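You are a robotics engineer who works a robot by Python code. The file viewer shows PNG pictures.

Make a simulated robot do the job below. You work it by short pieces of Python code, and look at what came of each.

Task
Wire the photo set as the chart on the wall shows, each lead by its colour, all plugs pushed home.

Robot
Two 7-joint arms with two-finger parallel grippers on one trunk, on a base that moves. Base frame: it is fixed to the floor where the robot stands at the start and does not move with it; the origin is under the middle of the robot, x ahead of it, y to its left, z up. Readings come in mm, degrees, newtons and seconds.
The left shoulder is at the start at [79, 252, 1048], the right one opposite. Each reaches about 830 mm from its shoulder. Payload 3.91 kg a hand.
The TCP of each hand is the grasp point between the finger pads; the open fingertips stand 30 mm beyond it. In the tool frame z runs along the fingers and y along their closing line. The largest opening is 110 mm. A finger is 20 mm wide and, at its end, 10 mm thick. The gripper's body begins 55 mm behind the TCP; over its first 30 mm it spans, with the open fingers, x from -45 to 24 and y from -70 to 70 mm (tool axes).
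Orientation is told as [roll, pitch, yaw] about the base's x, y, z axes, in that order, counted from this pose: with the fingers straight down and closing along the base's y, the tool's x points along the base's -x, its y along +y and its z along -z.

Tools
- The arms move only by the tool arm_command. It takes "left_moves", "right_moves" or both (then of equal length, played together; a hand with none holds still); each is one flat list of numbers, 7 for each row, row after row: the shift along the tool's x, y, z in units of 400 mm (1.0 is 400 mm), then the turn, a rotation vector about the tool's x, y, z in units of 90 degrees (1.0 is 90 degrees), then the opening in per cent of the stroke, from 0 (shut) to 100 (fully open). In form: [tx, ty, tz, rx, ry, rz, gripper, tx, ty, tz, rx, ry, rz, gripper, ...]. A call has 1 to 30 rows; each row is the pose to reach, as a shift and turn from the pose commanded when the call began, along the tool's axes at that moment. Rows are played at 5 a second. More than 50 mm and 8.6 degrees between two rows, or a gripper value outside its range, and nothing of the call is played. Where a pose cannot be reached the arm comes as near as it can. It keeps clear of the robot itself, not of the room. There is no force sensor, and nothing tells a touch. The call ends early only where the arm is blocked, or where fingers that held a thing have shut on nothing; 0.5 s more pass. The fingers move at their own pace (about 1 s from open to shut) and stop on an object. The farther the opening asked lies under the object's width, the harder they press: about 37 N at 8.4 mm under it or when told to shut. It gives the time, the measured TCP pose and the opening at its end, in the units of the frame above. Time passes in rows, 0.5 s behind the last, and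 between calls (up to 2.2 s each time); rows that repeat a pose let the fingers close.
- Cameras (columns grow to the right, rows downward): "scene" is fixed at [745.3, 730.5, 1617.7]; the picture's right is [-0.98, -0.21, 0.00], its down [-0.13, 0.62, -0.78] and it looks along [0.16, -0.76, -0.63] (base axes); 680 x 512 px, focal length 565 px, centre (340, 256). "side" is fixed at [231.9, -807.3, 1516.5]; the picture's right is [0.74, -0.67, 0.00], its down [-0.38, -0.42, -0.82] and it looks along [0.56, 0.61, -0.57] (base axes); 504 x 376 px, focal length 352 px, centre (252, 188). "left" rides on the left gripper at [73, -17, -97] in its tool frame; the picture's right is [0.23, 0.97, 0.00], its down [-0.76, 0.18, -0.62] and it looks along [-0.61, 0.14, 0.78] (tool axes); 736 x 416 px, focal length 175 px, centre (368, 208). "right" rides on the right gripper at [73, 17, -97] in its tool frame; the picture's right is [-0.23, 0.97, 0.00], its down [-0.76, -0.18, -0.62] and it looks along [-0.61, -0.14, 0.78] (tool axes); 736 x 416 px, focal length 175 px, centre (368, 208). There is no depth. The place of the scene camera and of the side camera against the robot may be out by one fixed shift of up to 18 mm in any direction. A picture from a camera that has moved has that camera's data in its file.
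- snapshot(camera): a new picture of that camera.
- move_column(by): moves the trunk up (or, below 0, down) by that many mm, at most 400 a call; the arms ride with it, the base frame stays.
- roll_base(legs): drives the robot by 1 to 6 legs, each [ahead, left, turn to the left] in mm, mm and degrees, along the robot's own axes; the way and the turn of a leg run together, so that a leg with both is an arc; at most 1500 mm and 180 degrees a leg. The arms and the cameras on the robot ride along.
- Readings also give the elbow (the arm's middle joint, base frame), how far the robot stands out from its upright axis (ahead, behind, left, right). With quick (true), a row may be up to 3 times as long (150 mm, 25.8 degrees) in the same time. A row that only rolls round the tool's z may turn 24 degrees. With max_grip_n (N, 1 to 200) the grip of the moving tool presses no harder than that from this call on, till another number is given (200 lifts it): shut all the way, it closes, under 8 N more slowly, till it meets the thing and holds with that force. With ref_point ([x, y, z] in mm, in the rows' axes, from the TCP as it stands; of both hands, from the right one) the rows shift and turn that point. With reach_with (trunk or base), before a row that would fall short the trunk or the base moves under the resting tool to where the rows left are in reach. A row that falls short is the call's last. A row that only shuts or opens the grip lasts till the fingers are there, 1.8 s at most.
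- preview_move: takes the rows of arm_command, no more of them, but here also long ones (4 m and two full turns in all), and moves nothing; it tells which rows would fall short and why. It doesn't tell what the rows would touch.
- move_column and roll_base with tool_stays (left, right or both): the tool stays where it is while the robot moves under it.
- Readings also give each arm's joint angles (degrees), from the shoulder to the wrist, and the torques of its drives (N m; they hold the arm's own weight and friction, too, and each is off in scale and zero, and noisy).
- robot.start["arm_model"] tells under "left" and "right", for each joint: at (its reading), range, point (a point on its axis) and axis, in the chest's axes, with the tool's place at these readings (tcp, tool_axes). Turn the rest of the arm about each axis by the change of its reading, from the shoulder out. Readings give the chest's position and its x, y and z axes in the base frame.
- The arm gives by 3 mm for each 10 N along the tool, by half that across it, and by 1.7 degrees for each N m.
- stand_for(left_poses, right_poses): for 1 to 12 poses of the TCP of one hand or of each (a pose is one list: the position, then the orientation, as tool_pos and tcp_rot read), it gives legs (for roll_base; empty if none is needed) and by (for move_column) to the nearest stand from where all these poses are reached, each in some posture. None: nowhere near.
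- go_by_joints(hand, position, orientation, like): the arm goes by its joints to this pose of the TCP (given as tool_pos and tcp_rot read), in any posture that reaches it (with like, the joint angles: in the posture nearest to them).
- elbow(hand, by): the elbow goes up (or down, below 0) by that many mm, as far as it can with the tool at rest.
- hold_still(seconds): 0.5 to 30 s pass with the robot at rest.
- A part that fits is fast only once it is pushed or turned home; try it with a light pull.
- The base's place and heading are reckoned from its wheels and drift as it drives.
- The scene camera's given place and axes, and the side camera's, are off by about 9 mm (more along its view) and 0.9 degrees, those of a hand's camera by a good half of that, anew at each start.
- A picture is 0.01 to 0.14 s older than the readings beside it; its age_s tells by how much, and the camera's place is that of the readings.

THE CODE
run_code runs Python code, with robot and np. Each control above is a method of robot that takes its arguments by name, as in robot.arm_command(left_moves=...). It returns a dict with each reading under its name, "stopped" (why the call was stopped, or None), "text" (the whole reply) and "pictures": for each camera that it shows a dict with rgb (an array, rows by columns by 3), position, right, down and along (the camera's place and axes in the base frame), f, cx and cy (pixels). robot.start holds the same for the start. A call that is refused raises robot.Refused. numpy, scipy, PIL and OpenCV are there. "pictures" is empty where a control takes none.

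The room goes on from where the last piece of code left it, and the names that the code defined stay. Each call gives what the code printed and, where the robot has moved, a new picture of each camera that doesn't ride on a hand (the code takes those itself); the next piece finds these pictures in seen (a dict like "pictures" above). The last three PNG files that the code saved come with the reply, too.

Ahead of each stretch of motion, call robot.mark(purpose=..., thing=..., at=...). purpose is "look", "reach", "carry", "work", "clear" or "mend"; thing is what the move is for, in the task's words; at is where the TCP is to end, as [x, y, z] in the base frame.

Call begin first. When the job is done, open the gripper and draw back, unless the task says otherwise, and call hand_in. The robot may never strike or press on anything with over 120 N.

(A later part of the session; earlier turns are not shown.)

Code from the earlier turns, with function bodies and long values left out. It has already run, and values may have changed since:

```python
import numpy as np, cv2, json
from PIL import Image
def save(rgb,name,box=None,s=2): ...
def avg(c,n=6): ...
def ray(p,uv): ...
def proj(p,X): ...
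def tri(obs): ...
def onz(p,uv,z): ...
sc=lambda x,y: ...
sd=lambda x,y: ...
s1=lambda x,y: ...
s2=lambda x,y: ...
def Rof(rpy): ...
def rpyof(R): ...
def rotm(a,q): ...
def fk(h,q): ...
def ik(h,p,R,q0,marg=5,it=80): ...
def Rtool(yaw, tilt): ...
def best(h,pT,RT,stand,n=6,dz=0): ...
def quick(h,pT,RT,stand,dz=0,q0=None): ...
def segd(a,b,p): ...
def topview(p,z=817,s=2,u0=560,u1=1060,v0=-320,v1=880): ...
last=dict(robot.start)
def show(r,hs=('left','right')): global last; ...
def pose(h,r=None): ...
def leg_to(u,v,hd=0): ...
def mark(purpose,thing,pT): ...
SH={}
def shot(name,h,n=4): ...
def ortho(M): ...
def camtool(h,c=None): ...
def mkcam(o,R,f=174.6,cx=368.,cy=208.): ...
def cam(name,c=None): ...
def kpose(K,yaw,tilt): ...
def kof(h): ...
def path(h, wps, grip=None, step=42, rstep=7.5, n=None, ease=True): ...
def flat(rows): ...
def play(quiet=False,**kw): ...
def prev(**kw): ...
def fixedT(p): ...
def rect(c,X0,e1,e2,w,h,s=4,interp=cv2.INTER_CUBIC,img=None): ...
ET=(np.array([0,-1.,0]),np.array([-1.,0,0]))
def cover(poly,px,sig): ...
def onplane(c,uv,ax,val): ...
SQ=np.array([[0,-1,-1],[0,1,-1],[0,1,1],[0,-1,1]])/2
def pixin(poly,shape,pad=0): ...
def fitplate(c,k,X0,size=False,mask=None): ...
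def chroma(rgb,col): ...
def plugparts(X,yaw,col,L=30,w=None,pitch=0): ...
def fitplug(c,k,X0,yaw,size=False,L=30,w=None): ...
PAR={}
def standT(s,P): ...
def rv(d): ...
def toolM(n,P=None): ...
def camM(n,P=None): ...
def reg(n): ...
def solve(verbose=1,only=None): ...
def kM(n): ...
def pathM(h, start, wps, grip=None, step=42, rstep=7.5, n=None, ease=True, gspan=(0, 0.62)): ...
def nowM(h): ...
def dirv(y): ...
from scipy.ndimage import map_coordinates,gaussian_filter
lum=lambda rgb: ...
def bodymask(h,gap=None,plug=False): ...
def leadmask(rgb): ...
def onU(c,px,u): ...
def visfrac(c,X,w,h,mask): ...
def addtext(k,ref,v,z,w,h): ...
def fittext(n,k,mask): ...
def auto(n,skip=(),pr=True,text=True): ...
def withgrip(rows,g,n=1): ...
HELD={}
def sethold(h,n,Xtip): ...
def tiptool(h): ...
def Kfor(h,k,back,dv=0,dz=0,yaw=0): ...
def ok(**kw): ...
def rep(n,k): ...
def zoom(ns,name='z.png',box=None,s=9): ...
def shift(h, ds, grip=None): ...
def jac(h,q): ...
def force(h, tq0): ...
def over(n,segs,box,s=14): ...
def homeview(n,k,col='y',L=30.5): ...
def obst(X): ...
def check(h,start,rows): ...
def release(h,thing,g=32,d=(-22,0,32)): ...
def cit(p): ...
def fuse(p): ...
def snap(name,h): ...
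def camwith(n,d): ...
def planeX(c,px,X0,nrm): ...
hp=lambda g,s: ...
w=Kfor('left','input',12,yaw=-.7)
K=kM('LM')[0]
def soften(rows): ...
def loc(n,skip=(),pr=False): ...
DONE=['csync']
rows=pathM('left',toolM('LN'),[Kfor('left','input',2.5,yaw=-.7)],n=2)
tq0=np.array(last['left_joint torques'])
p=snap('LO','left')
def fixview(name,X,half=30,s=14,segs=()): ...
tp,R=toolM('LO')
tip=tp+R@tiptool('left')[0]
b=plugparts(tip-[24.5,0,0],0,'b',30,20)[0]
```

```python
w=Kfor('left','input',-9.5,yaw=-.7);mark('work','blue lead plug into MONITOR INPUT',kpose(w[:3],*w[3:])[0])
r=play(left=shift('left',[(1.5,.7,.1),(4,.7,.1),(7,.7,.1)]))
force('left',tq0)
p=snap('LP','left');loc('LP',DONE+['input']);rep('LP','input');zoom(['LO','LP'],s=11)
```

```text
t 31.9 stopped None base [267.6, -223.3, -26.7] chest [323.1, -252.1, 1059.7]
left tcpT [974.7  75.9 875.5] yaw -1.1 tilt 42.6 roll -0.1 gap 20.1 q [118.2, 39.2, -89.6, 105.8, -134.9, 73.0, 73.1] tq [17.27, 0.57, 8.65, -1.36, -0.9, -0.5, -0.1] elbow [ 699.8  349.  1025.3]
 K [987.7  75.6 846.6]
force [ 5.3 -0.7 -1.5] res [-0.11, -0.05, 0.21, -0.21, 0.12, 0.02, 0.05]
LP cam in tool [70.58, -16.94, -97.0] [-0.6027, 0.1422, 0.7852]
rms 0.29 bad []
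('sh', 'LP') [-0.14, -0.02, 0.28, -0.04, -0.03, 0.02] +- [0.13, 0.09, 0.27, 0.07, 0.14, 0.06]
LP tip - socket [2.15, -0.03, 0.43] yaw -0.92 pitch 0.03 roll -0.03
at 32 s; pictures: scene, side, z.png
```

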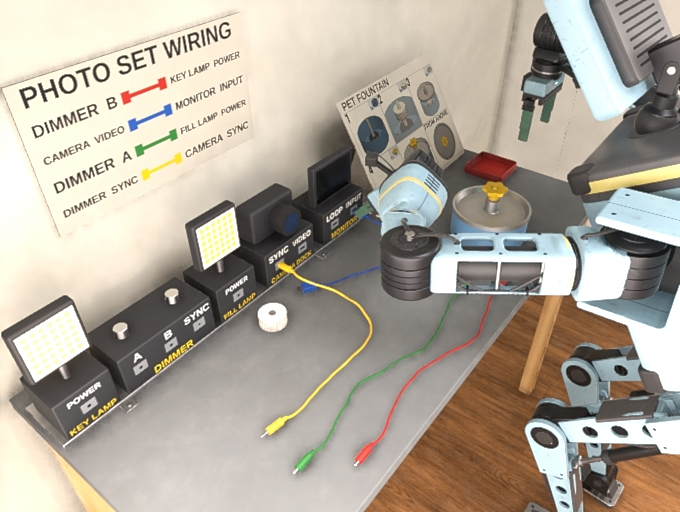

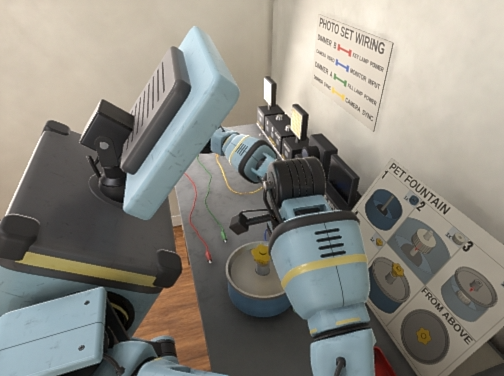

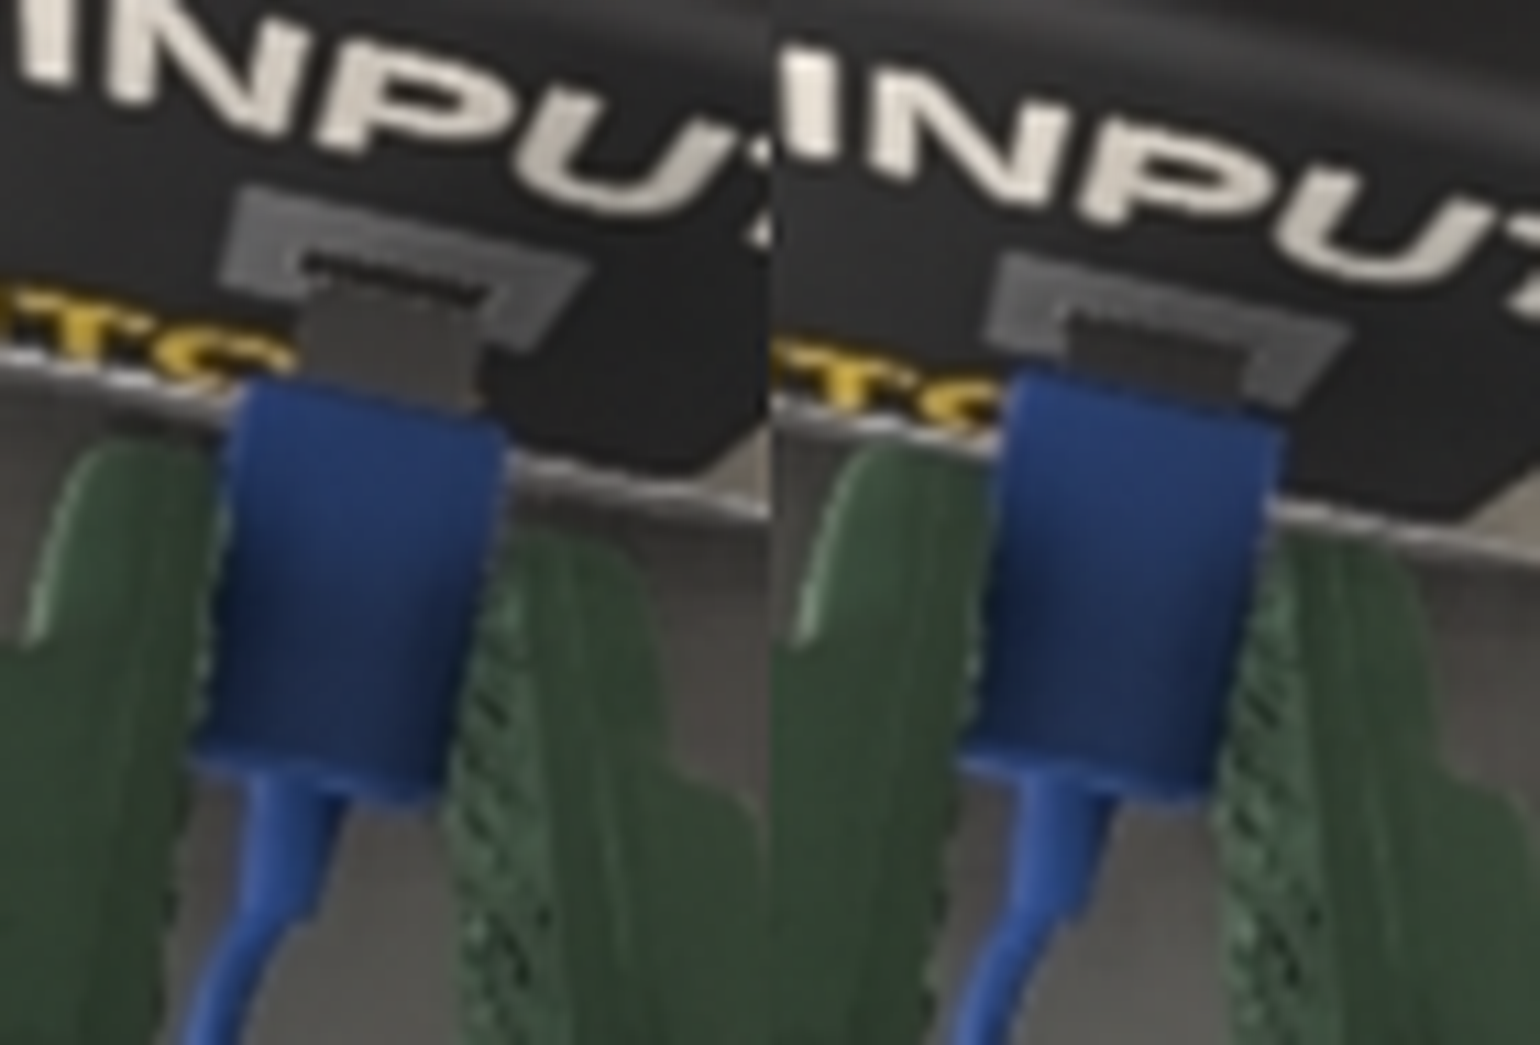

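```python
r=play(left=shift('left',[(2.5,0,-.6),(5,0,-.9),(7.5,0,-1.1),(9.5,0,-1.4),(11.5,0,-1.8)]))
force('left',tq0)
p=snap('LQ','left');loc('LQ',DONE+['input']);rep('LQ','input');zoom(['LP','LQ'],s=11)
```

```text
t 33.2 stopped None base [267.6, -223.3, -26.7] chest [320.6, -252.3, 1060.2]
left tcpT [979.3  74.4 875.5] yaw -0.9 tilt 42.2 roll -0.1 gap 20.1 q [118.2, 38.4, -89.3, 103.7, -133.8, 72.7, 71.8] tq [18.47, 0.58, 9.21, -4.16, -2.27, -1.42, -0.3] elbow [ 703.6  345.8 1025.9]
 K [992.1  74.3 846.6]
force [17.7 -2.6 -4.2] res [0.21, -0.04, 0.13, -0.25, 0.15, -0.0, -0.15]
LQ cam in tool [73.94, -18.35, -97.04] [-0.6084, 0.1439, 0.7805]
rms 0.37 bad []
('sh', 'LQ') [0.09, 0.34, -0.19, -0.08, 0.01, -0.03] +- [0.13, 0.09, 0.27, 0.07, 0.14, 0.06]
LQ tip - socket [7.89, -0.27, 0.64] yaw -0.70 pitch -0.41 roll -0.07
at 33 s; pictures: scene, side, z.png
```

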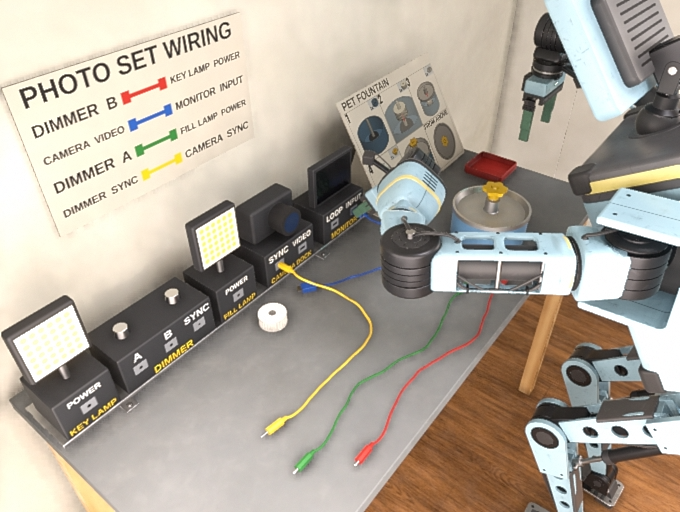

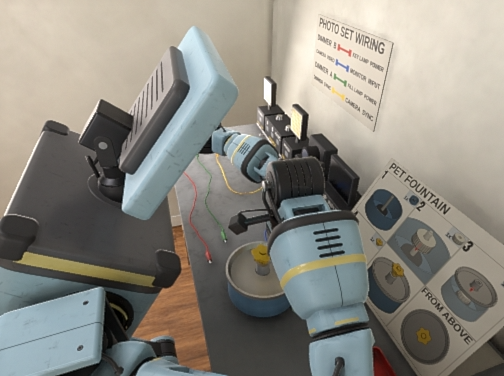

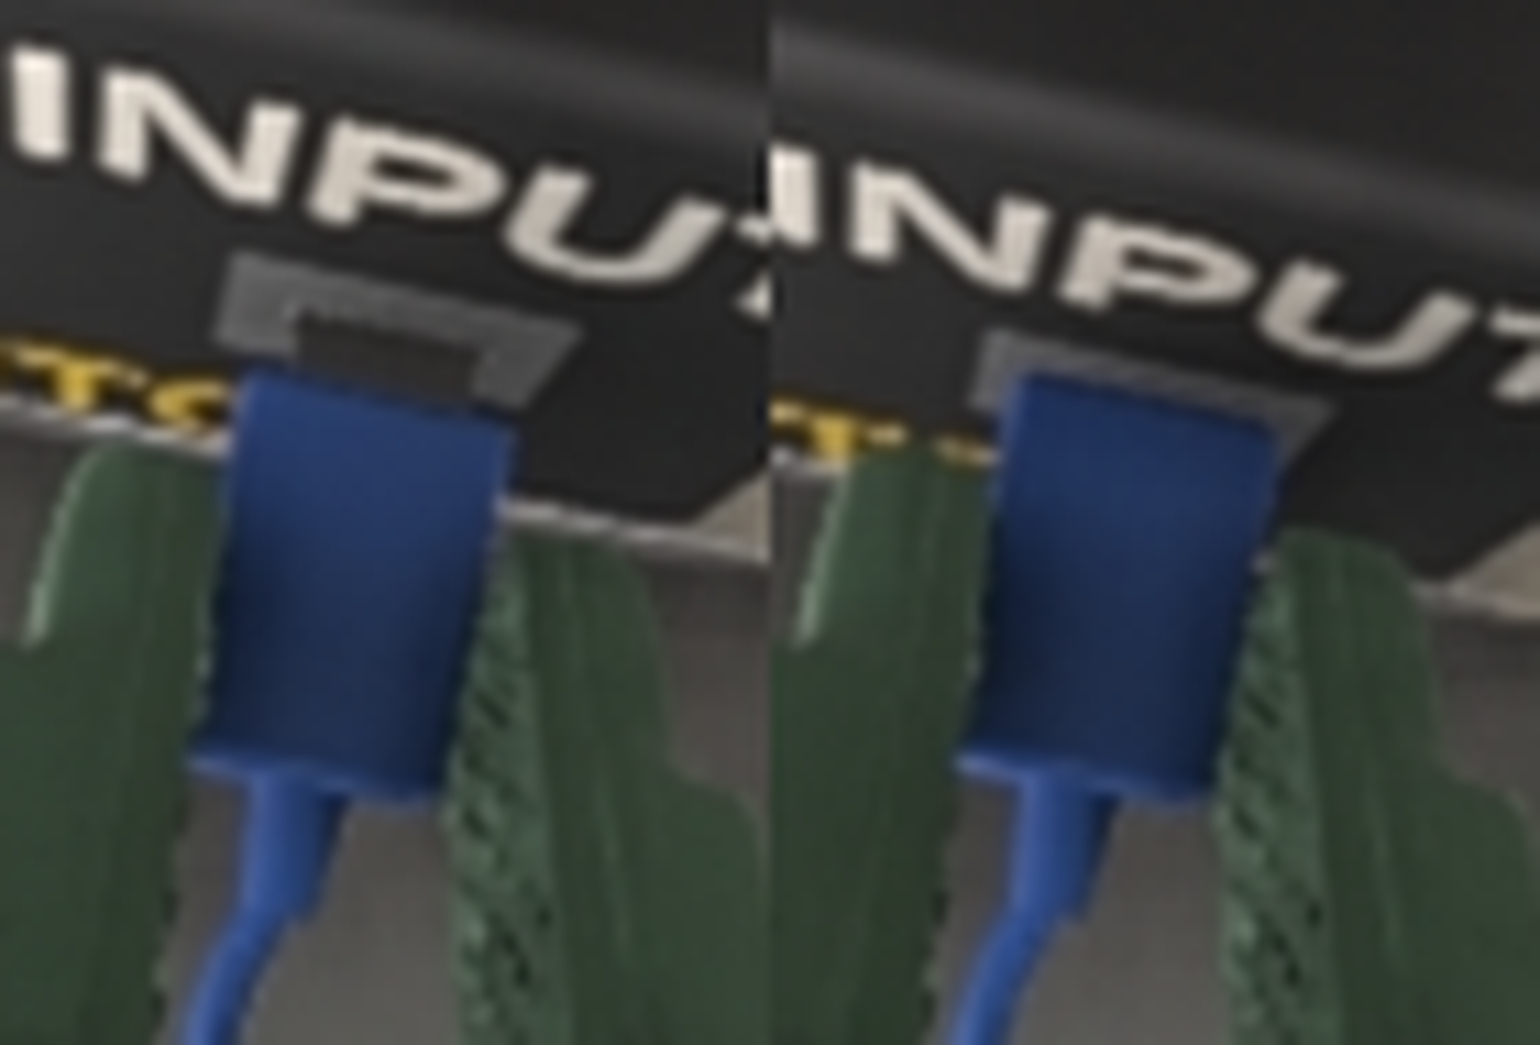

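```python
r=play(left=shift('left',[(2,.2,-.1),(4,.4,-.3)]))
force('left',tq0)
p=snap('LR','left');loc('LR',DONE+['input']);rep('LR','input')
save(np.hstack([homeview(n,'input','b',30) for n in('LQ','LR')]),'z.png',s=1)
```

```text
t 33.8 stopped None base [267.5, -223.3, -26.7] chest [320.0, -252.1, 1058.6]
left tcpT [979.9  74.2 875.9] yaw -0.9 tilt 41.5 roll -0.1 gap 20.1 q [118.3, 38.1, -89.2, 103.0, -132.9, 72.8, 71.2] tq [20.21, 2.33, 10.12, -7.03, -3.94, -1.99, -0.37] elbow [ 704.3  344.9 1024.7]
 K [992.3  74.  846.8]
force [28.5 -1.9 -4.8] res [0.17, 0.29, 0.03, -0.02, 0.12, -0.16, -0.22]
LR cam in tool [73.95, -18.47, -96.5] [-0.607, 0.141, 0.7822]
rms 0.31 bad []
('sh', 'LR') [-0.11, 0.29, 0.08, -0.02, -0.01, 0.04] +- [0.12, 0.08, 0.27, 0.07, 0.14, 0.06]
LR tip - socket [8.14, -0.55, 0.6] yaw -0.70 pitch -1.09 roll -0.05
at 34 s; pictures: scene, side, z.png
```

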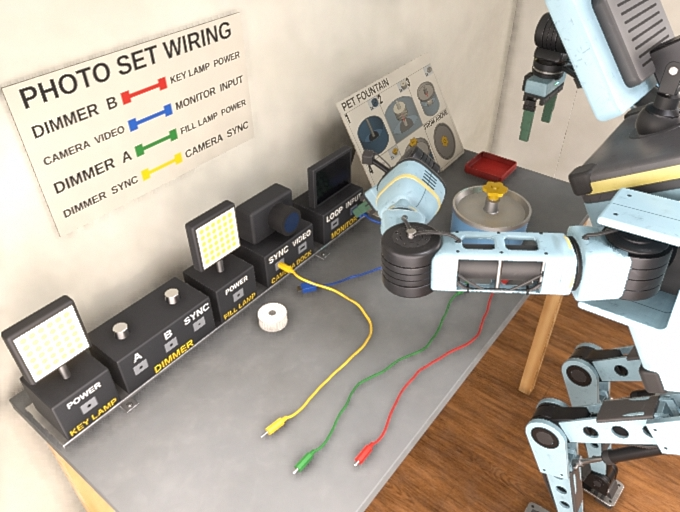

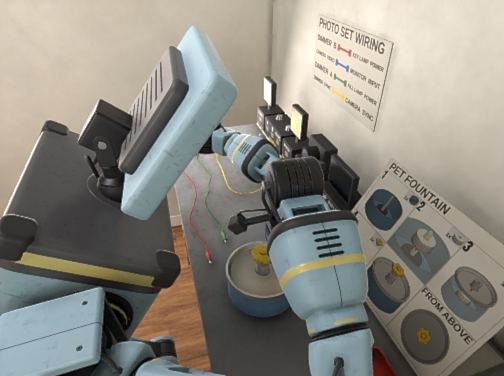

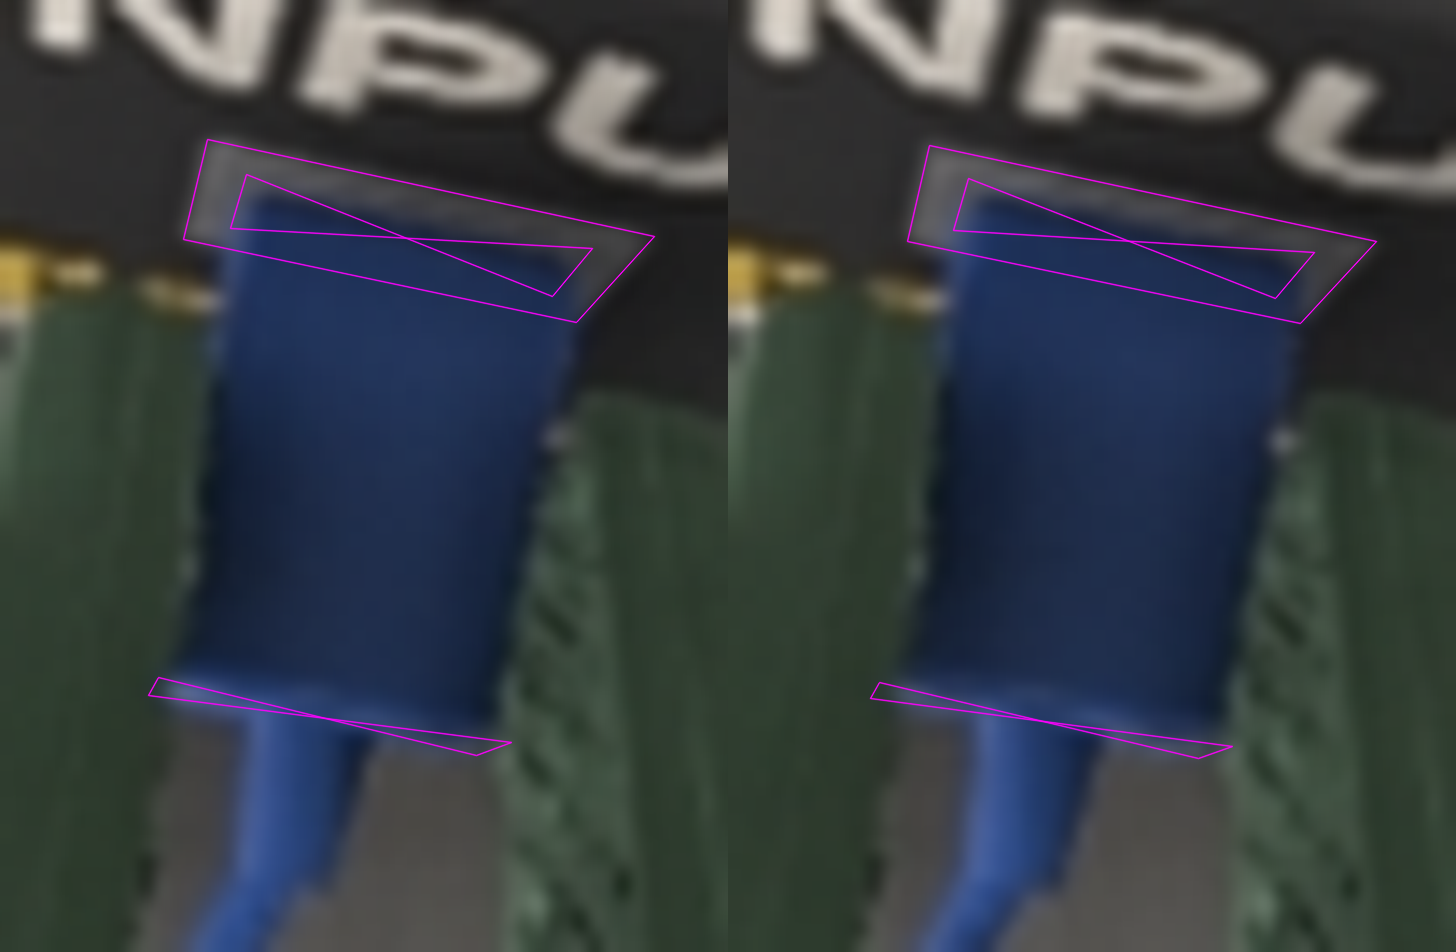

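```python
save(SH['LN']['rgb'],'a.png',box=(100,180,190,235),s=16)
save(SH['LE']['rgb'],'b.png',box=(395,195,460,240),s=20)
def prof(n,X0,a,b,lo,hi,hw=5):
    c=camM(n);s=np.arange(lo,hi,.1);t=np.linspace(-hw,hw,21)
    q=proj(c,X0+s[:,None,None]*a+t[None,:,None]*b)-.5
    return s,np.stack([map_coordinates(np.asarray(c['rgb'],float)[...,i],[q[...,1],q[...,0]],order=3).mean(1) for i in range(3)],1)
def edges(s,P_,thr=2):
    g=np.gradient(P_@[.299,.587,.114],s);i=[k for k in range(1,len(s)-1) if abs(g[k])>thr and abs(g[k])>=abs(g[k-1]) and abs(g[k])>abs(g[k+1])]
    return [(round(float(s[k]),1),round(float(g[k]),1)) for k in i]
ex_,ey_=np.eye(3)[:2]
for n in('LO','LP','LQ','LR'): print(n,camM(n)['position']-PAR['lm','input'],edges(*prof(n,PAR['lm','input']+[0,0,5.5],ex_,ey_,-45,4)))
for n in('LL','LM'): print(n,camM(n)['position']-PAR['lm','blueR'],edges(*prof(n,np.r_[PAR['lm','blueR'][:2],812.3],dirv(-89),dirv(1),-18,30)))
print('LE',camM('LE')['position']-PAR['lm','blueL'],edges(*prof('LE',np.r_[PAR['lm','blueL'][:2],812.3],dirv(90),dirv(0),-18,30)))
print('LJ',edges(*prof('LJ',PAR['lm','csync']+[0,2,6],ex_,ey_,-35,4,1.5)))
```

```text
LO [-58.2  16.  144.4] [(-43.1, -2.5), (-41.5, 4.7), (-39.5, -11.0), (-12.7, -6.2), (-11.6, 11.3), (-4.5, 4.1), (-3.3, -26.2), (-1.7, 40.6), (0.8, 9.7), (2.2, -43.5)]
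LP [-52.8  16.2 145.3] [(-40.6, -2.3), (-38.4, -2.3), (-36.7, 4.5), (-35.1, -13.3), (-7.4, -12.6), (-3.0, -4.9), (-1.5, 29.8), (0.6, 8.1), (1.9, -38.9), (3.5, 3.9)]
LQ [-46.   15.7 145.9] [(-43.3, -2.4), (-40.9, -2.8), (-36.7, -2.3), (-32.5, -2.1), (-31.1, 7.3), (-29.4, -14.4), (-2.0, -9.5), (-0.7, 23.8), (1.7, -31.8), (3.3, 4.4)]
LR [-44.   15.4 146.5] [(-40.8, -2.6), (-39.6, -2.4), (-35.5, -2.5), (-32.3, -2.2), (-30.9, 5.6), (-29.4, -12.0), (-28.8, -12.3), (-1.9, -8.6), (-0.5, 28.5), (1.6, -33.5), (3.2, 4.5)]
LL [ 16.7  50.3 175.9] [(-14.9, 9.7), (-13.3, -6.3), (12.8, -2.1), (15.0, 35.4), (20.9, 6.3), (22.9, -50.4), (24.9, 4.7), (27.2, 2.9)]
LM [ 13.7  30.9 144.7] [(-14.3, 27.3), (-13.0, -24.6), (-11.7, 3.6), (13.3, -2.1), (15.3, 44.9), (18.9, 4.3), (21.6, 5.2), (23.1, -64.8), (24.9, 6.6), (26.7, 2.0)]
LE [-16.5  92.4 185. ] [(-13.6, 9.8), (14.7, 10.2), (16.2, -13.4), (17.7, 24.0), (22.1, 2.4), (25.7, 22.4), (27.3, -55.6), (29.5, 4.2)]
LJ [(-33.8, -13.6), (-31.5, -3.6), (-30.6, 17.5), (-29.5, -69.3), (-27.0, -10.2), (-25.0, -4.5), (-16.3, 2.6), (-12.8, 6.0), (-10.0, 8.2), (-8.3, 10.8), (-6.4, 22.8), (-4.1, 7.3), (-1.6, 2.2), (0.0, -35.3), (1.5, -41.7), (3.1, 5.3)]
at 34 s; pictures: a.png, b.png
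```

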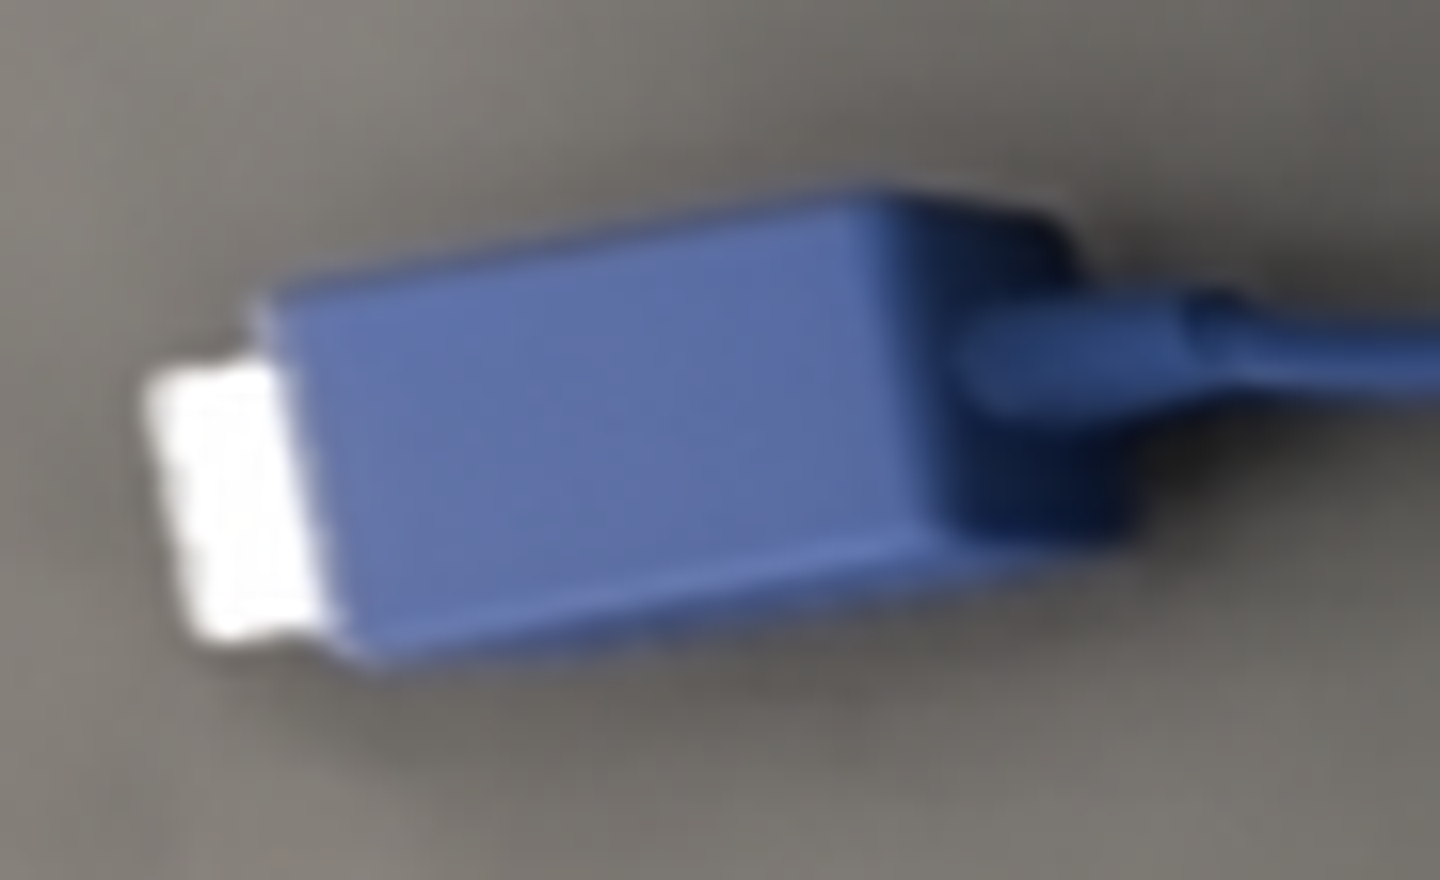

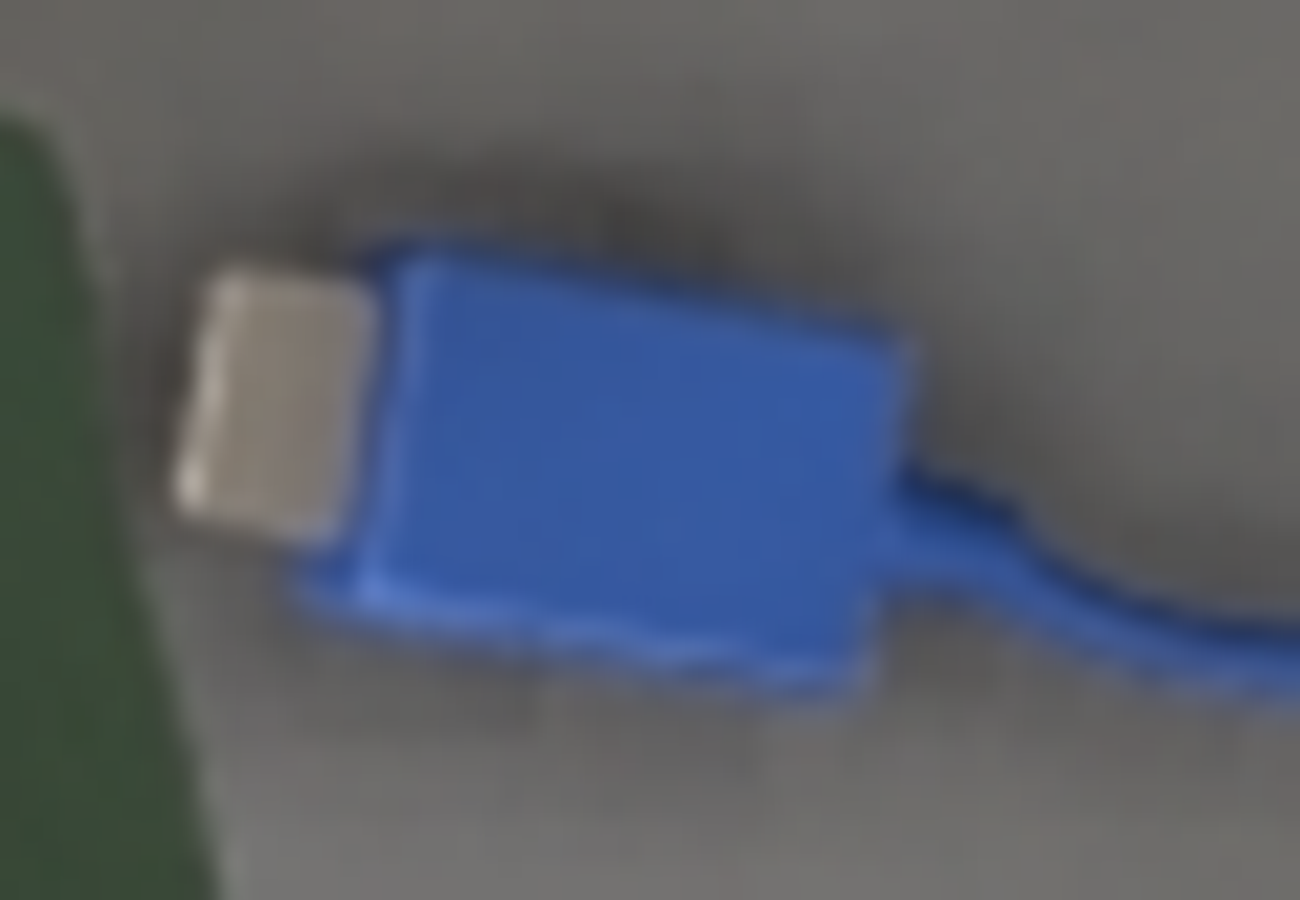

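```python
r=play(left=shift('left',[(-5,-.3,.8),(-10,-.4,1.9),(-14.2,-.4,2.8)]))
force('left',tq0)
p=snap('LS','left');loc('LS',DONE+['input']);rep('LS','input');save(p['rgb'],'left.png')
print(edges(*prof('LS',PAR['lm','input']+[0,0,5.5],ex_,ey_,-35,4),5))
def scenetop(name='top.png',s=1.6):
    ims=[]
    for cn,n in(('scene','S0'),('side','D0')):
        c=camM(n);ims.append(rect(c,(810,400,807),*ET,960,480,s,img=avg(cn)['rgb']))
    save(np.vstack(ims),name,s=1)
scenetop()
```

```text
t 34.7 stopped None base [268.0, -223.5, -26.7] chest [324.7, -253.5, 1058.6]
left tcpT [979.1  74.3 875.1] yaw -1.0 tilt 42.8 roll -0.1 gap 20.1 q [117.8, 38.9, -89.1, 105.0, -135.0, 72.9, 72.5] tq [16.47, 1.56, 8.51, 0.83, -0.4, -0.16, -0.2] elbow [ 701.   346.2 1024. ]
 K [992.2  74.1 846.3]
force [-2.4  1.1  1.2] res [-0.94, 0.58, 0.11, 0.39, -0.06, -0.26, -0.05]
LS cam in tool [73.89, -16.77, -95.64] [-0.6067, 0.1425, 0.782]
rms 0.44 bad []
('sh', 'LS') [-0.3, 1.02, 0.12, -0.08, -0.0, 0.04] +- [0.13, 0.08, 0.26, 0.07, 0.14, 0.06]
LS tip - socket [8.0, -0.51, 0.57] yaw -0.80 pitch 0.20 roll 0.00
[(-31.3, 6.7), (-29.9, -13.1), (-2.1, -9.4), (-0.8, 21.5), (1.7, -30.5)]
at 35 s; pictures: scene, side, left.png, top.png
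```

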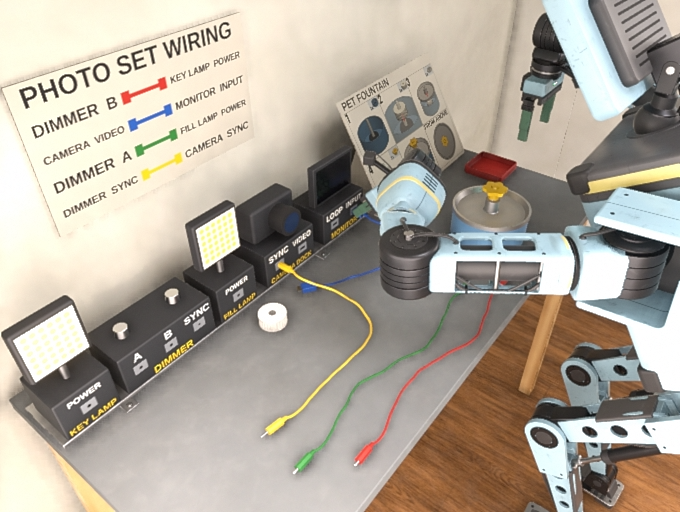

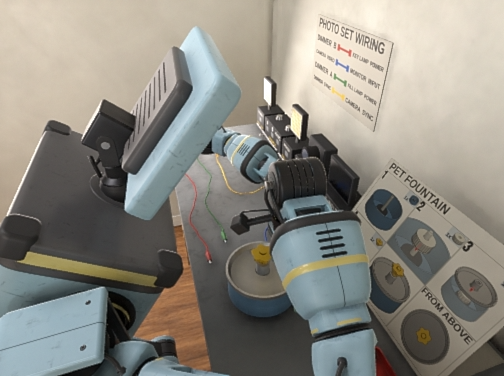

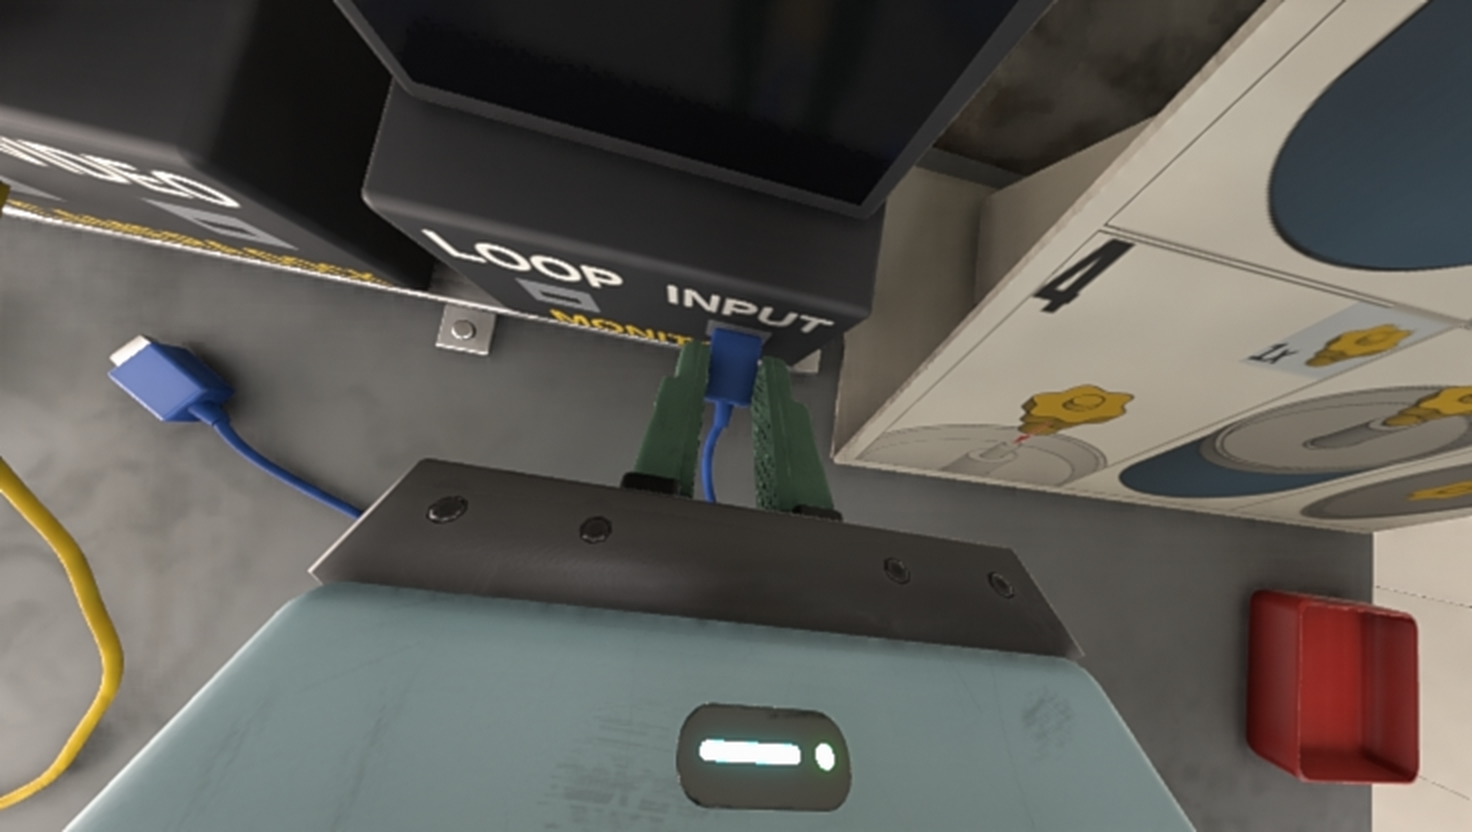

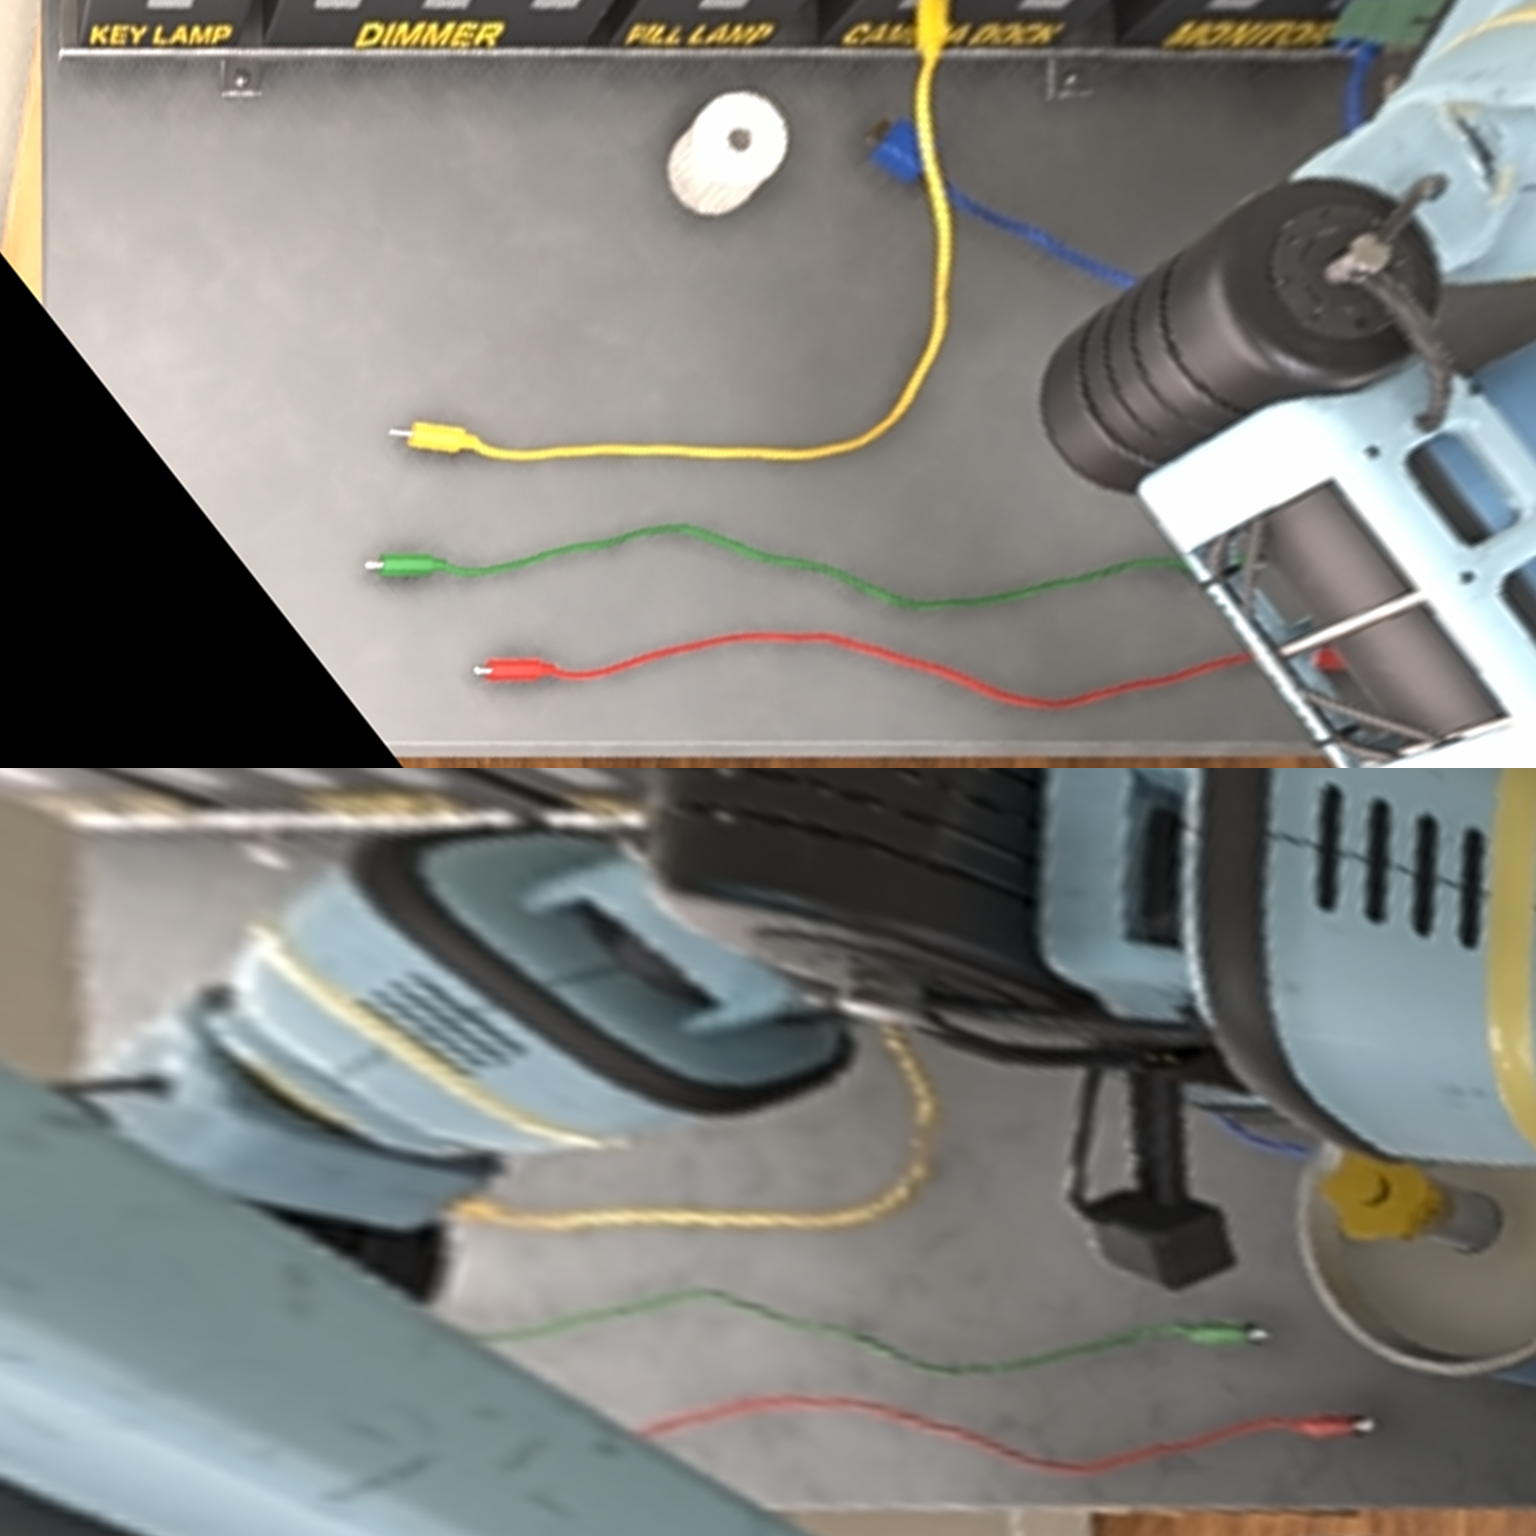

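```python
r=play(left=shift('left',[(-1.7,0,.2)]))
force('left',tq0)
p=snap('LT','left');loc('LT',DONE+['input']);rep('LT','input')
save(np.vstack([np.hstack([np.asarray(SH[n]['rgb'])[155:235,45:185] for n in ns]) for ns in(('LN','LO'),('LP','LT'))]),'a.png',s=6)
c=camM('LT');X,uv,yaw,e,ex=fitplug(c,'blueL',onz(c,(86,190),807),60,size=True);print(X,yaw,e,ex)
def boxsegs(X,yaw):
    b=plugparts(X,yaw,'b',30,21)[0];return [b[[0,1,3,2]],b[[4,5,7,6]],b[[1,3,7,5]],b[[0,2,6,4]]]
save(np.hstack([over('LT',boxsegs(X,yaw),(50,160,120,220),14),fixview('scene',X,segs=boxsegs(X,yaw))]),'b.png',s=1)
for tl in(43,35):
    rows=pathM('left',toolM('LT'),[(960,90,885,0,43),(925,260,860,yaw-10,tl),(X[0]-3,X[1]-5,802,yaw,tl)]);check('left',toolM('LT'),rows);ok(left=rows)
```

```text
t 35.1 stopped None base [267.9, -223.4, -26.7] chest [325.0, -253.6, 1058.6]
left tcpT [979.4  75.7 875.5] yaw -1.1 tilt 43.2 roll -0.0 gap 20.1 q [117.7, 39.1, -89.1, 105.3, -135.6, 72.8, 72.8] tq [15.46, 1.17, 7.79, 2.45, 0.53, 0.2, -0.1] elbow [ 698.7  347.1 1020.4]
 K [992.6  75.4 846.8]
force [-9.   1.5  1.6] res [-0.87, 0.55, 0.12, 0.34, -0.04, -0.25, 0.05]
LT cam in tool [72.87, -17.47, -97.28] [-0.6064, 0.141, 0.7826]
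rms 0.42 bad []
('sh', 'LT') [-0.05, -0.56, -0.67, -0.09, 0.01, -0.02] +- [0.13, 0.08, 0.26, 0.07, 0.14, 0.06]
LT tip - socket [7.81, -0.56, 0.71] yaw -0.92 pitch 0.60 roll 0.09
[956.4 311.9 807. ] 55.90390718608708 9.303990537346191 [ 2.8 28.3 18.1]
rows 11 joint margin 18 {'dev': 35, 'lens': 36, 'table': 47, 'f_dev': 21, 'f_panels': 54, 'f_card': 45, 'f_table': 1}
every row is in reach
rows 11 joint margin 21 {'dev': 28, 'lens': 26, 'panels': 56, 'table': 59, 'f_dev': 21, 'f_panels': 54, 'f_card': 45, 'f_table': 1}
every row is in reach
at 35 s; pictures: scene, side, a.png, b.png
```

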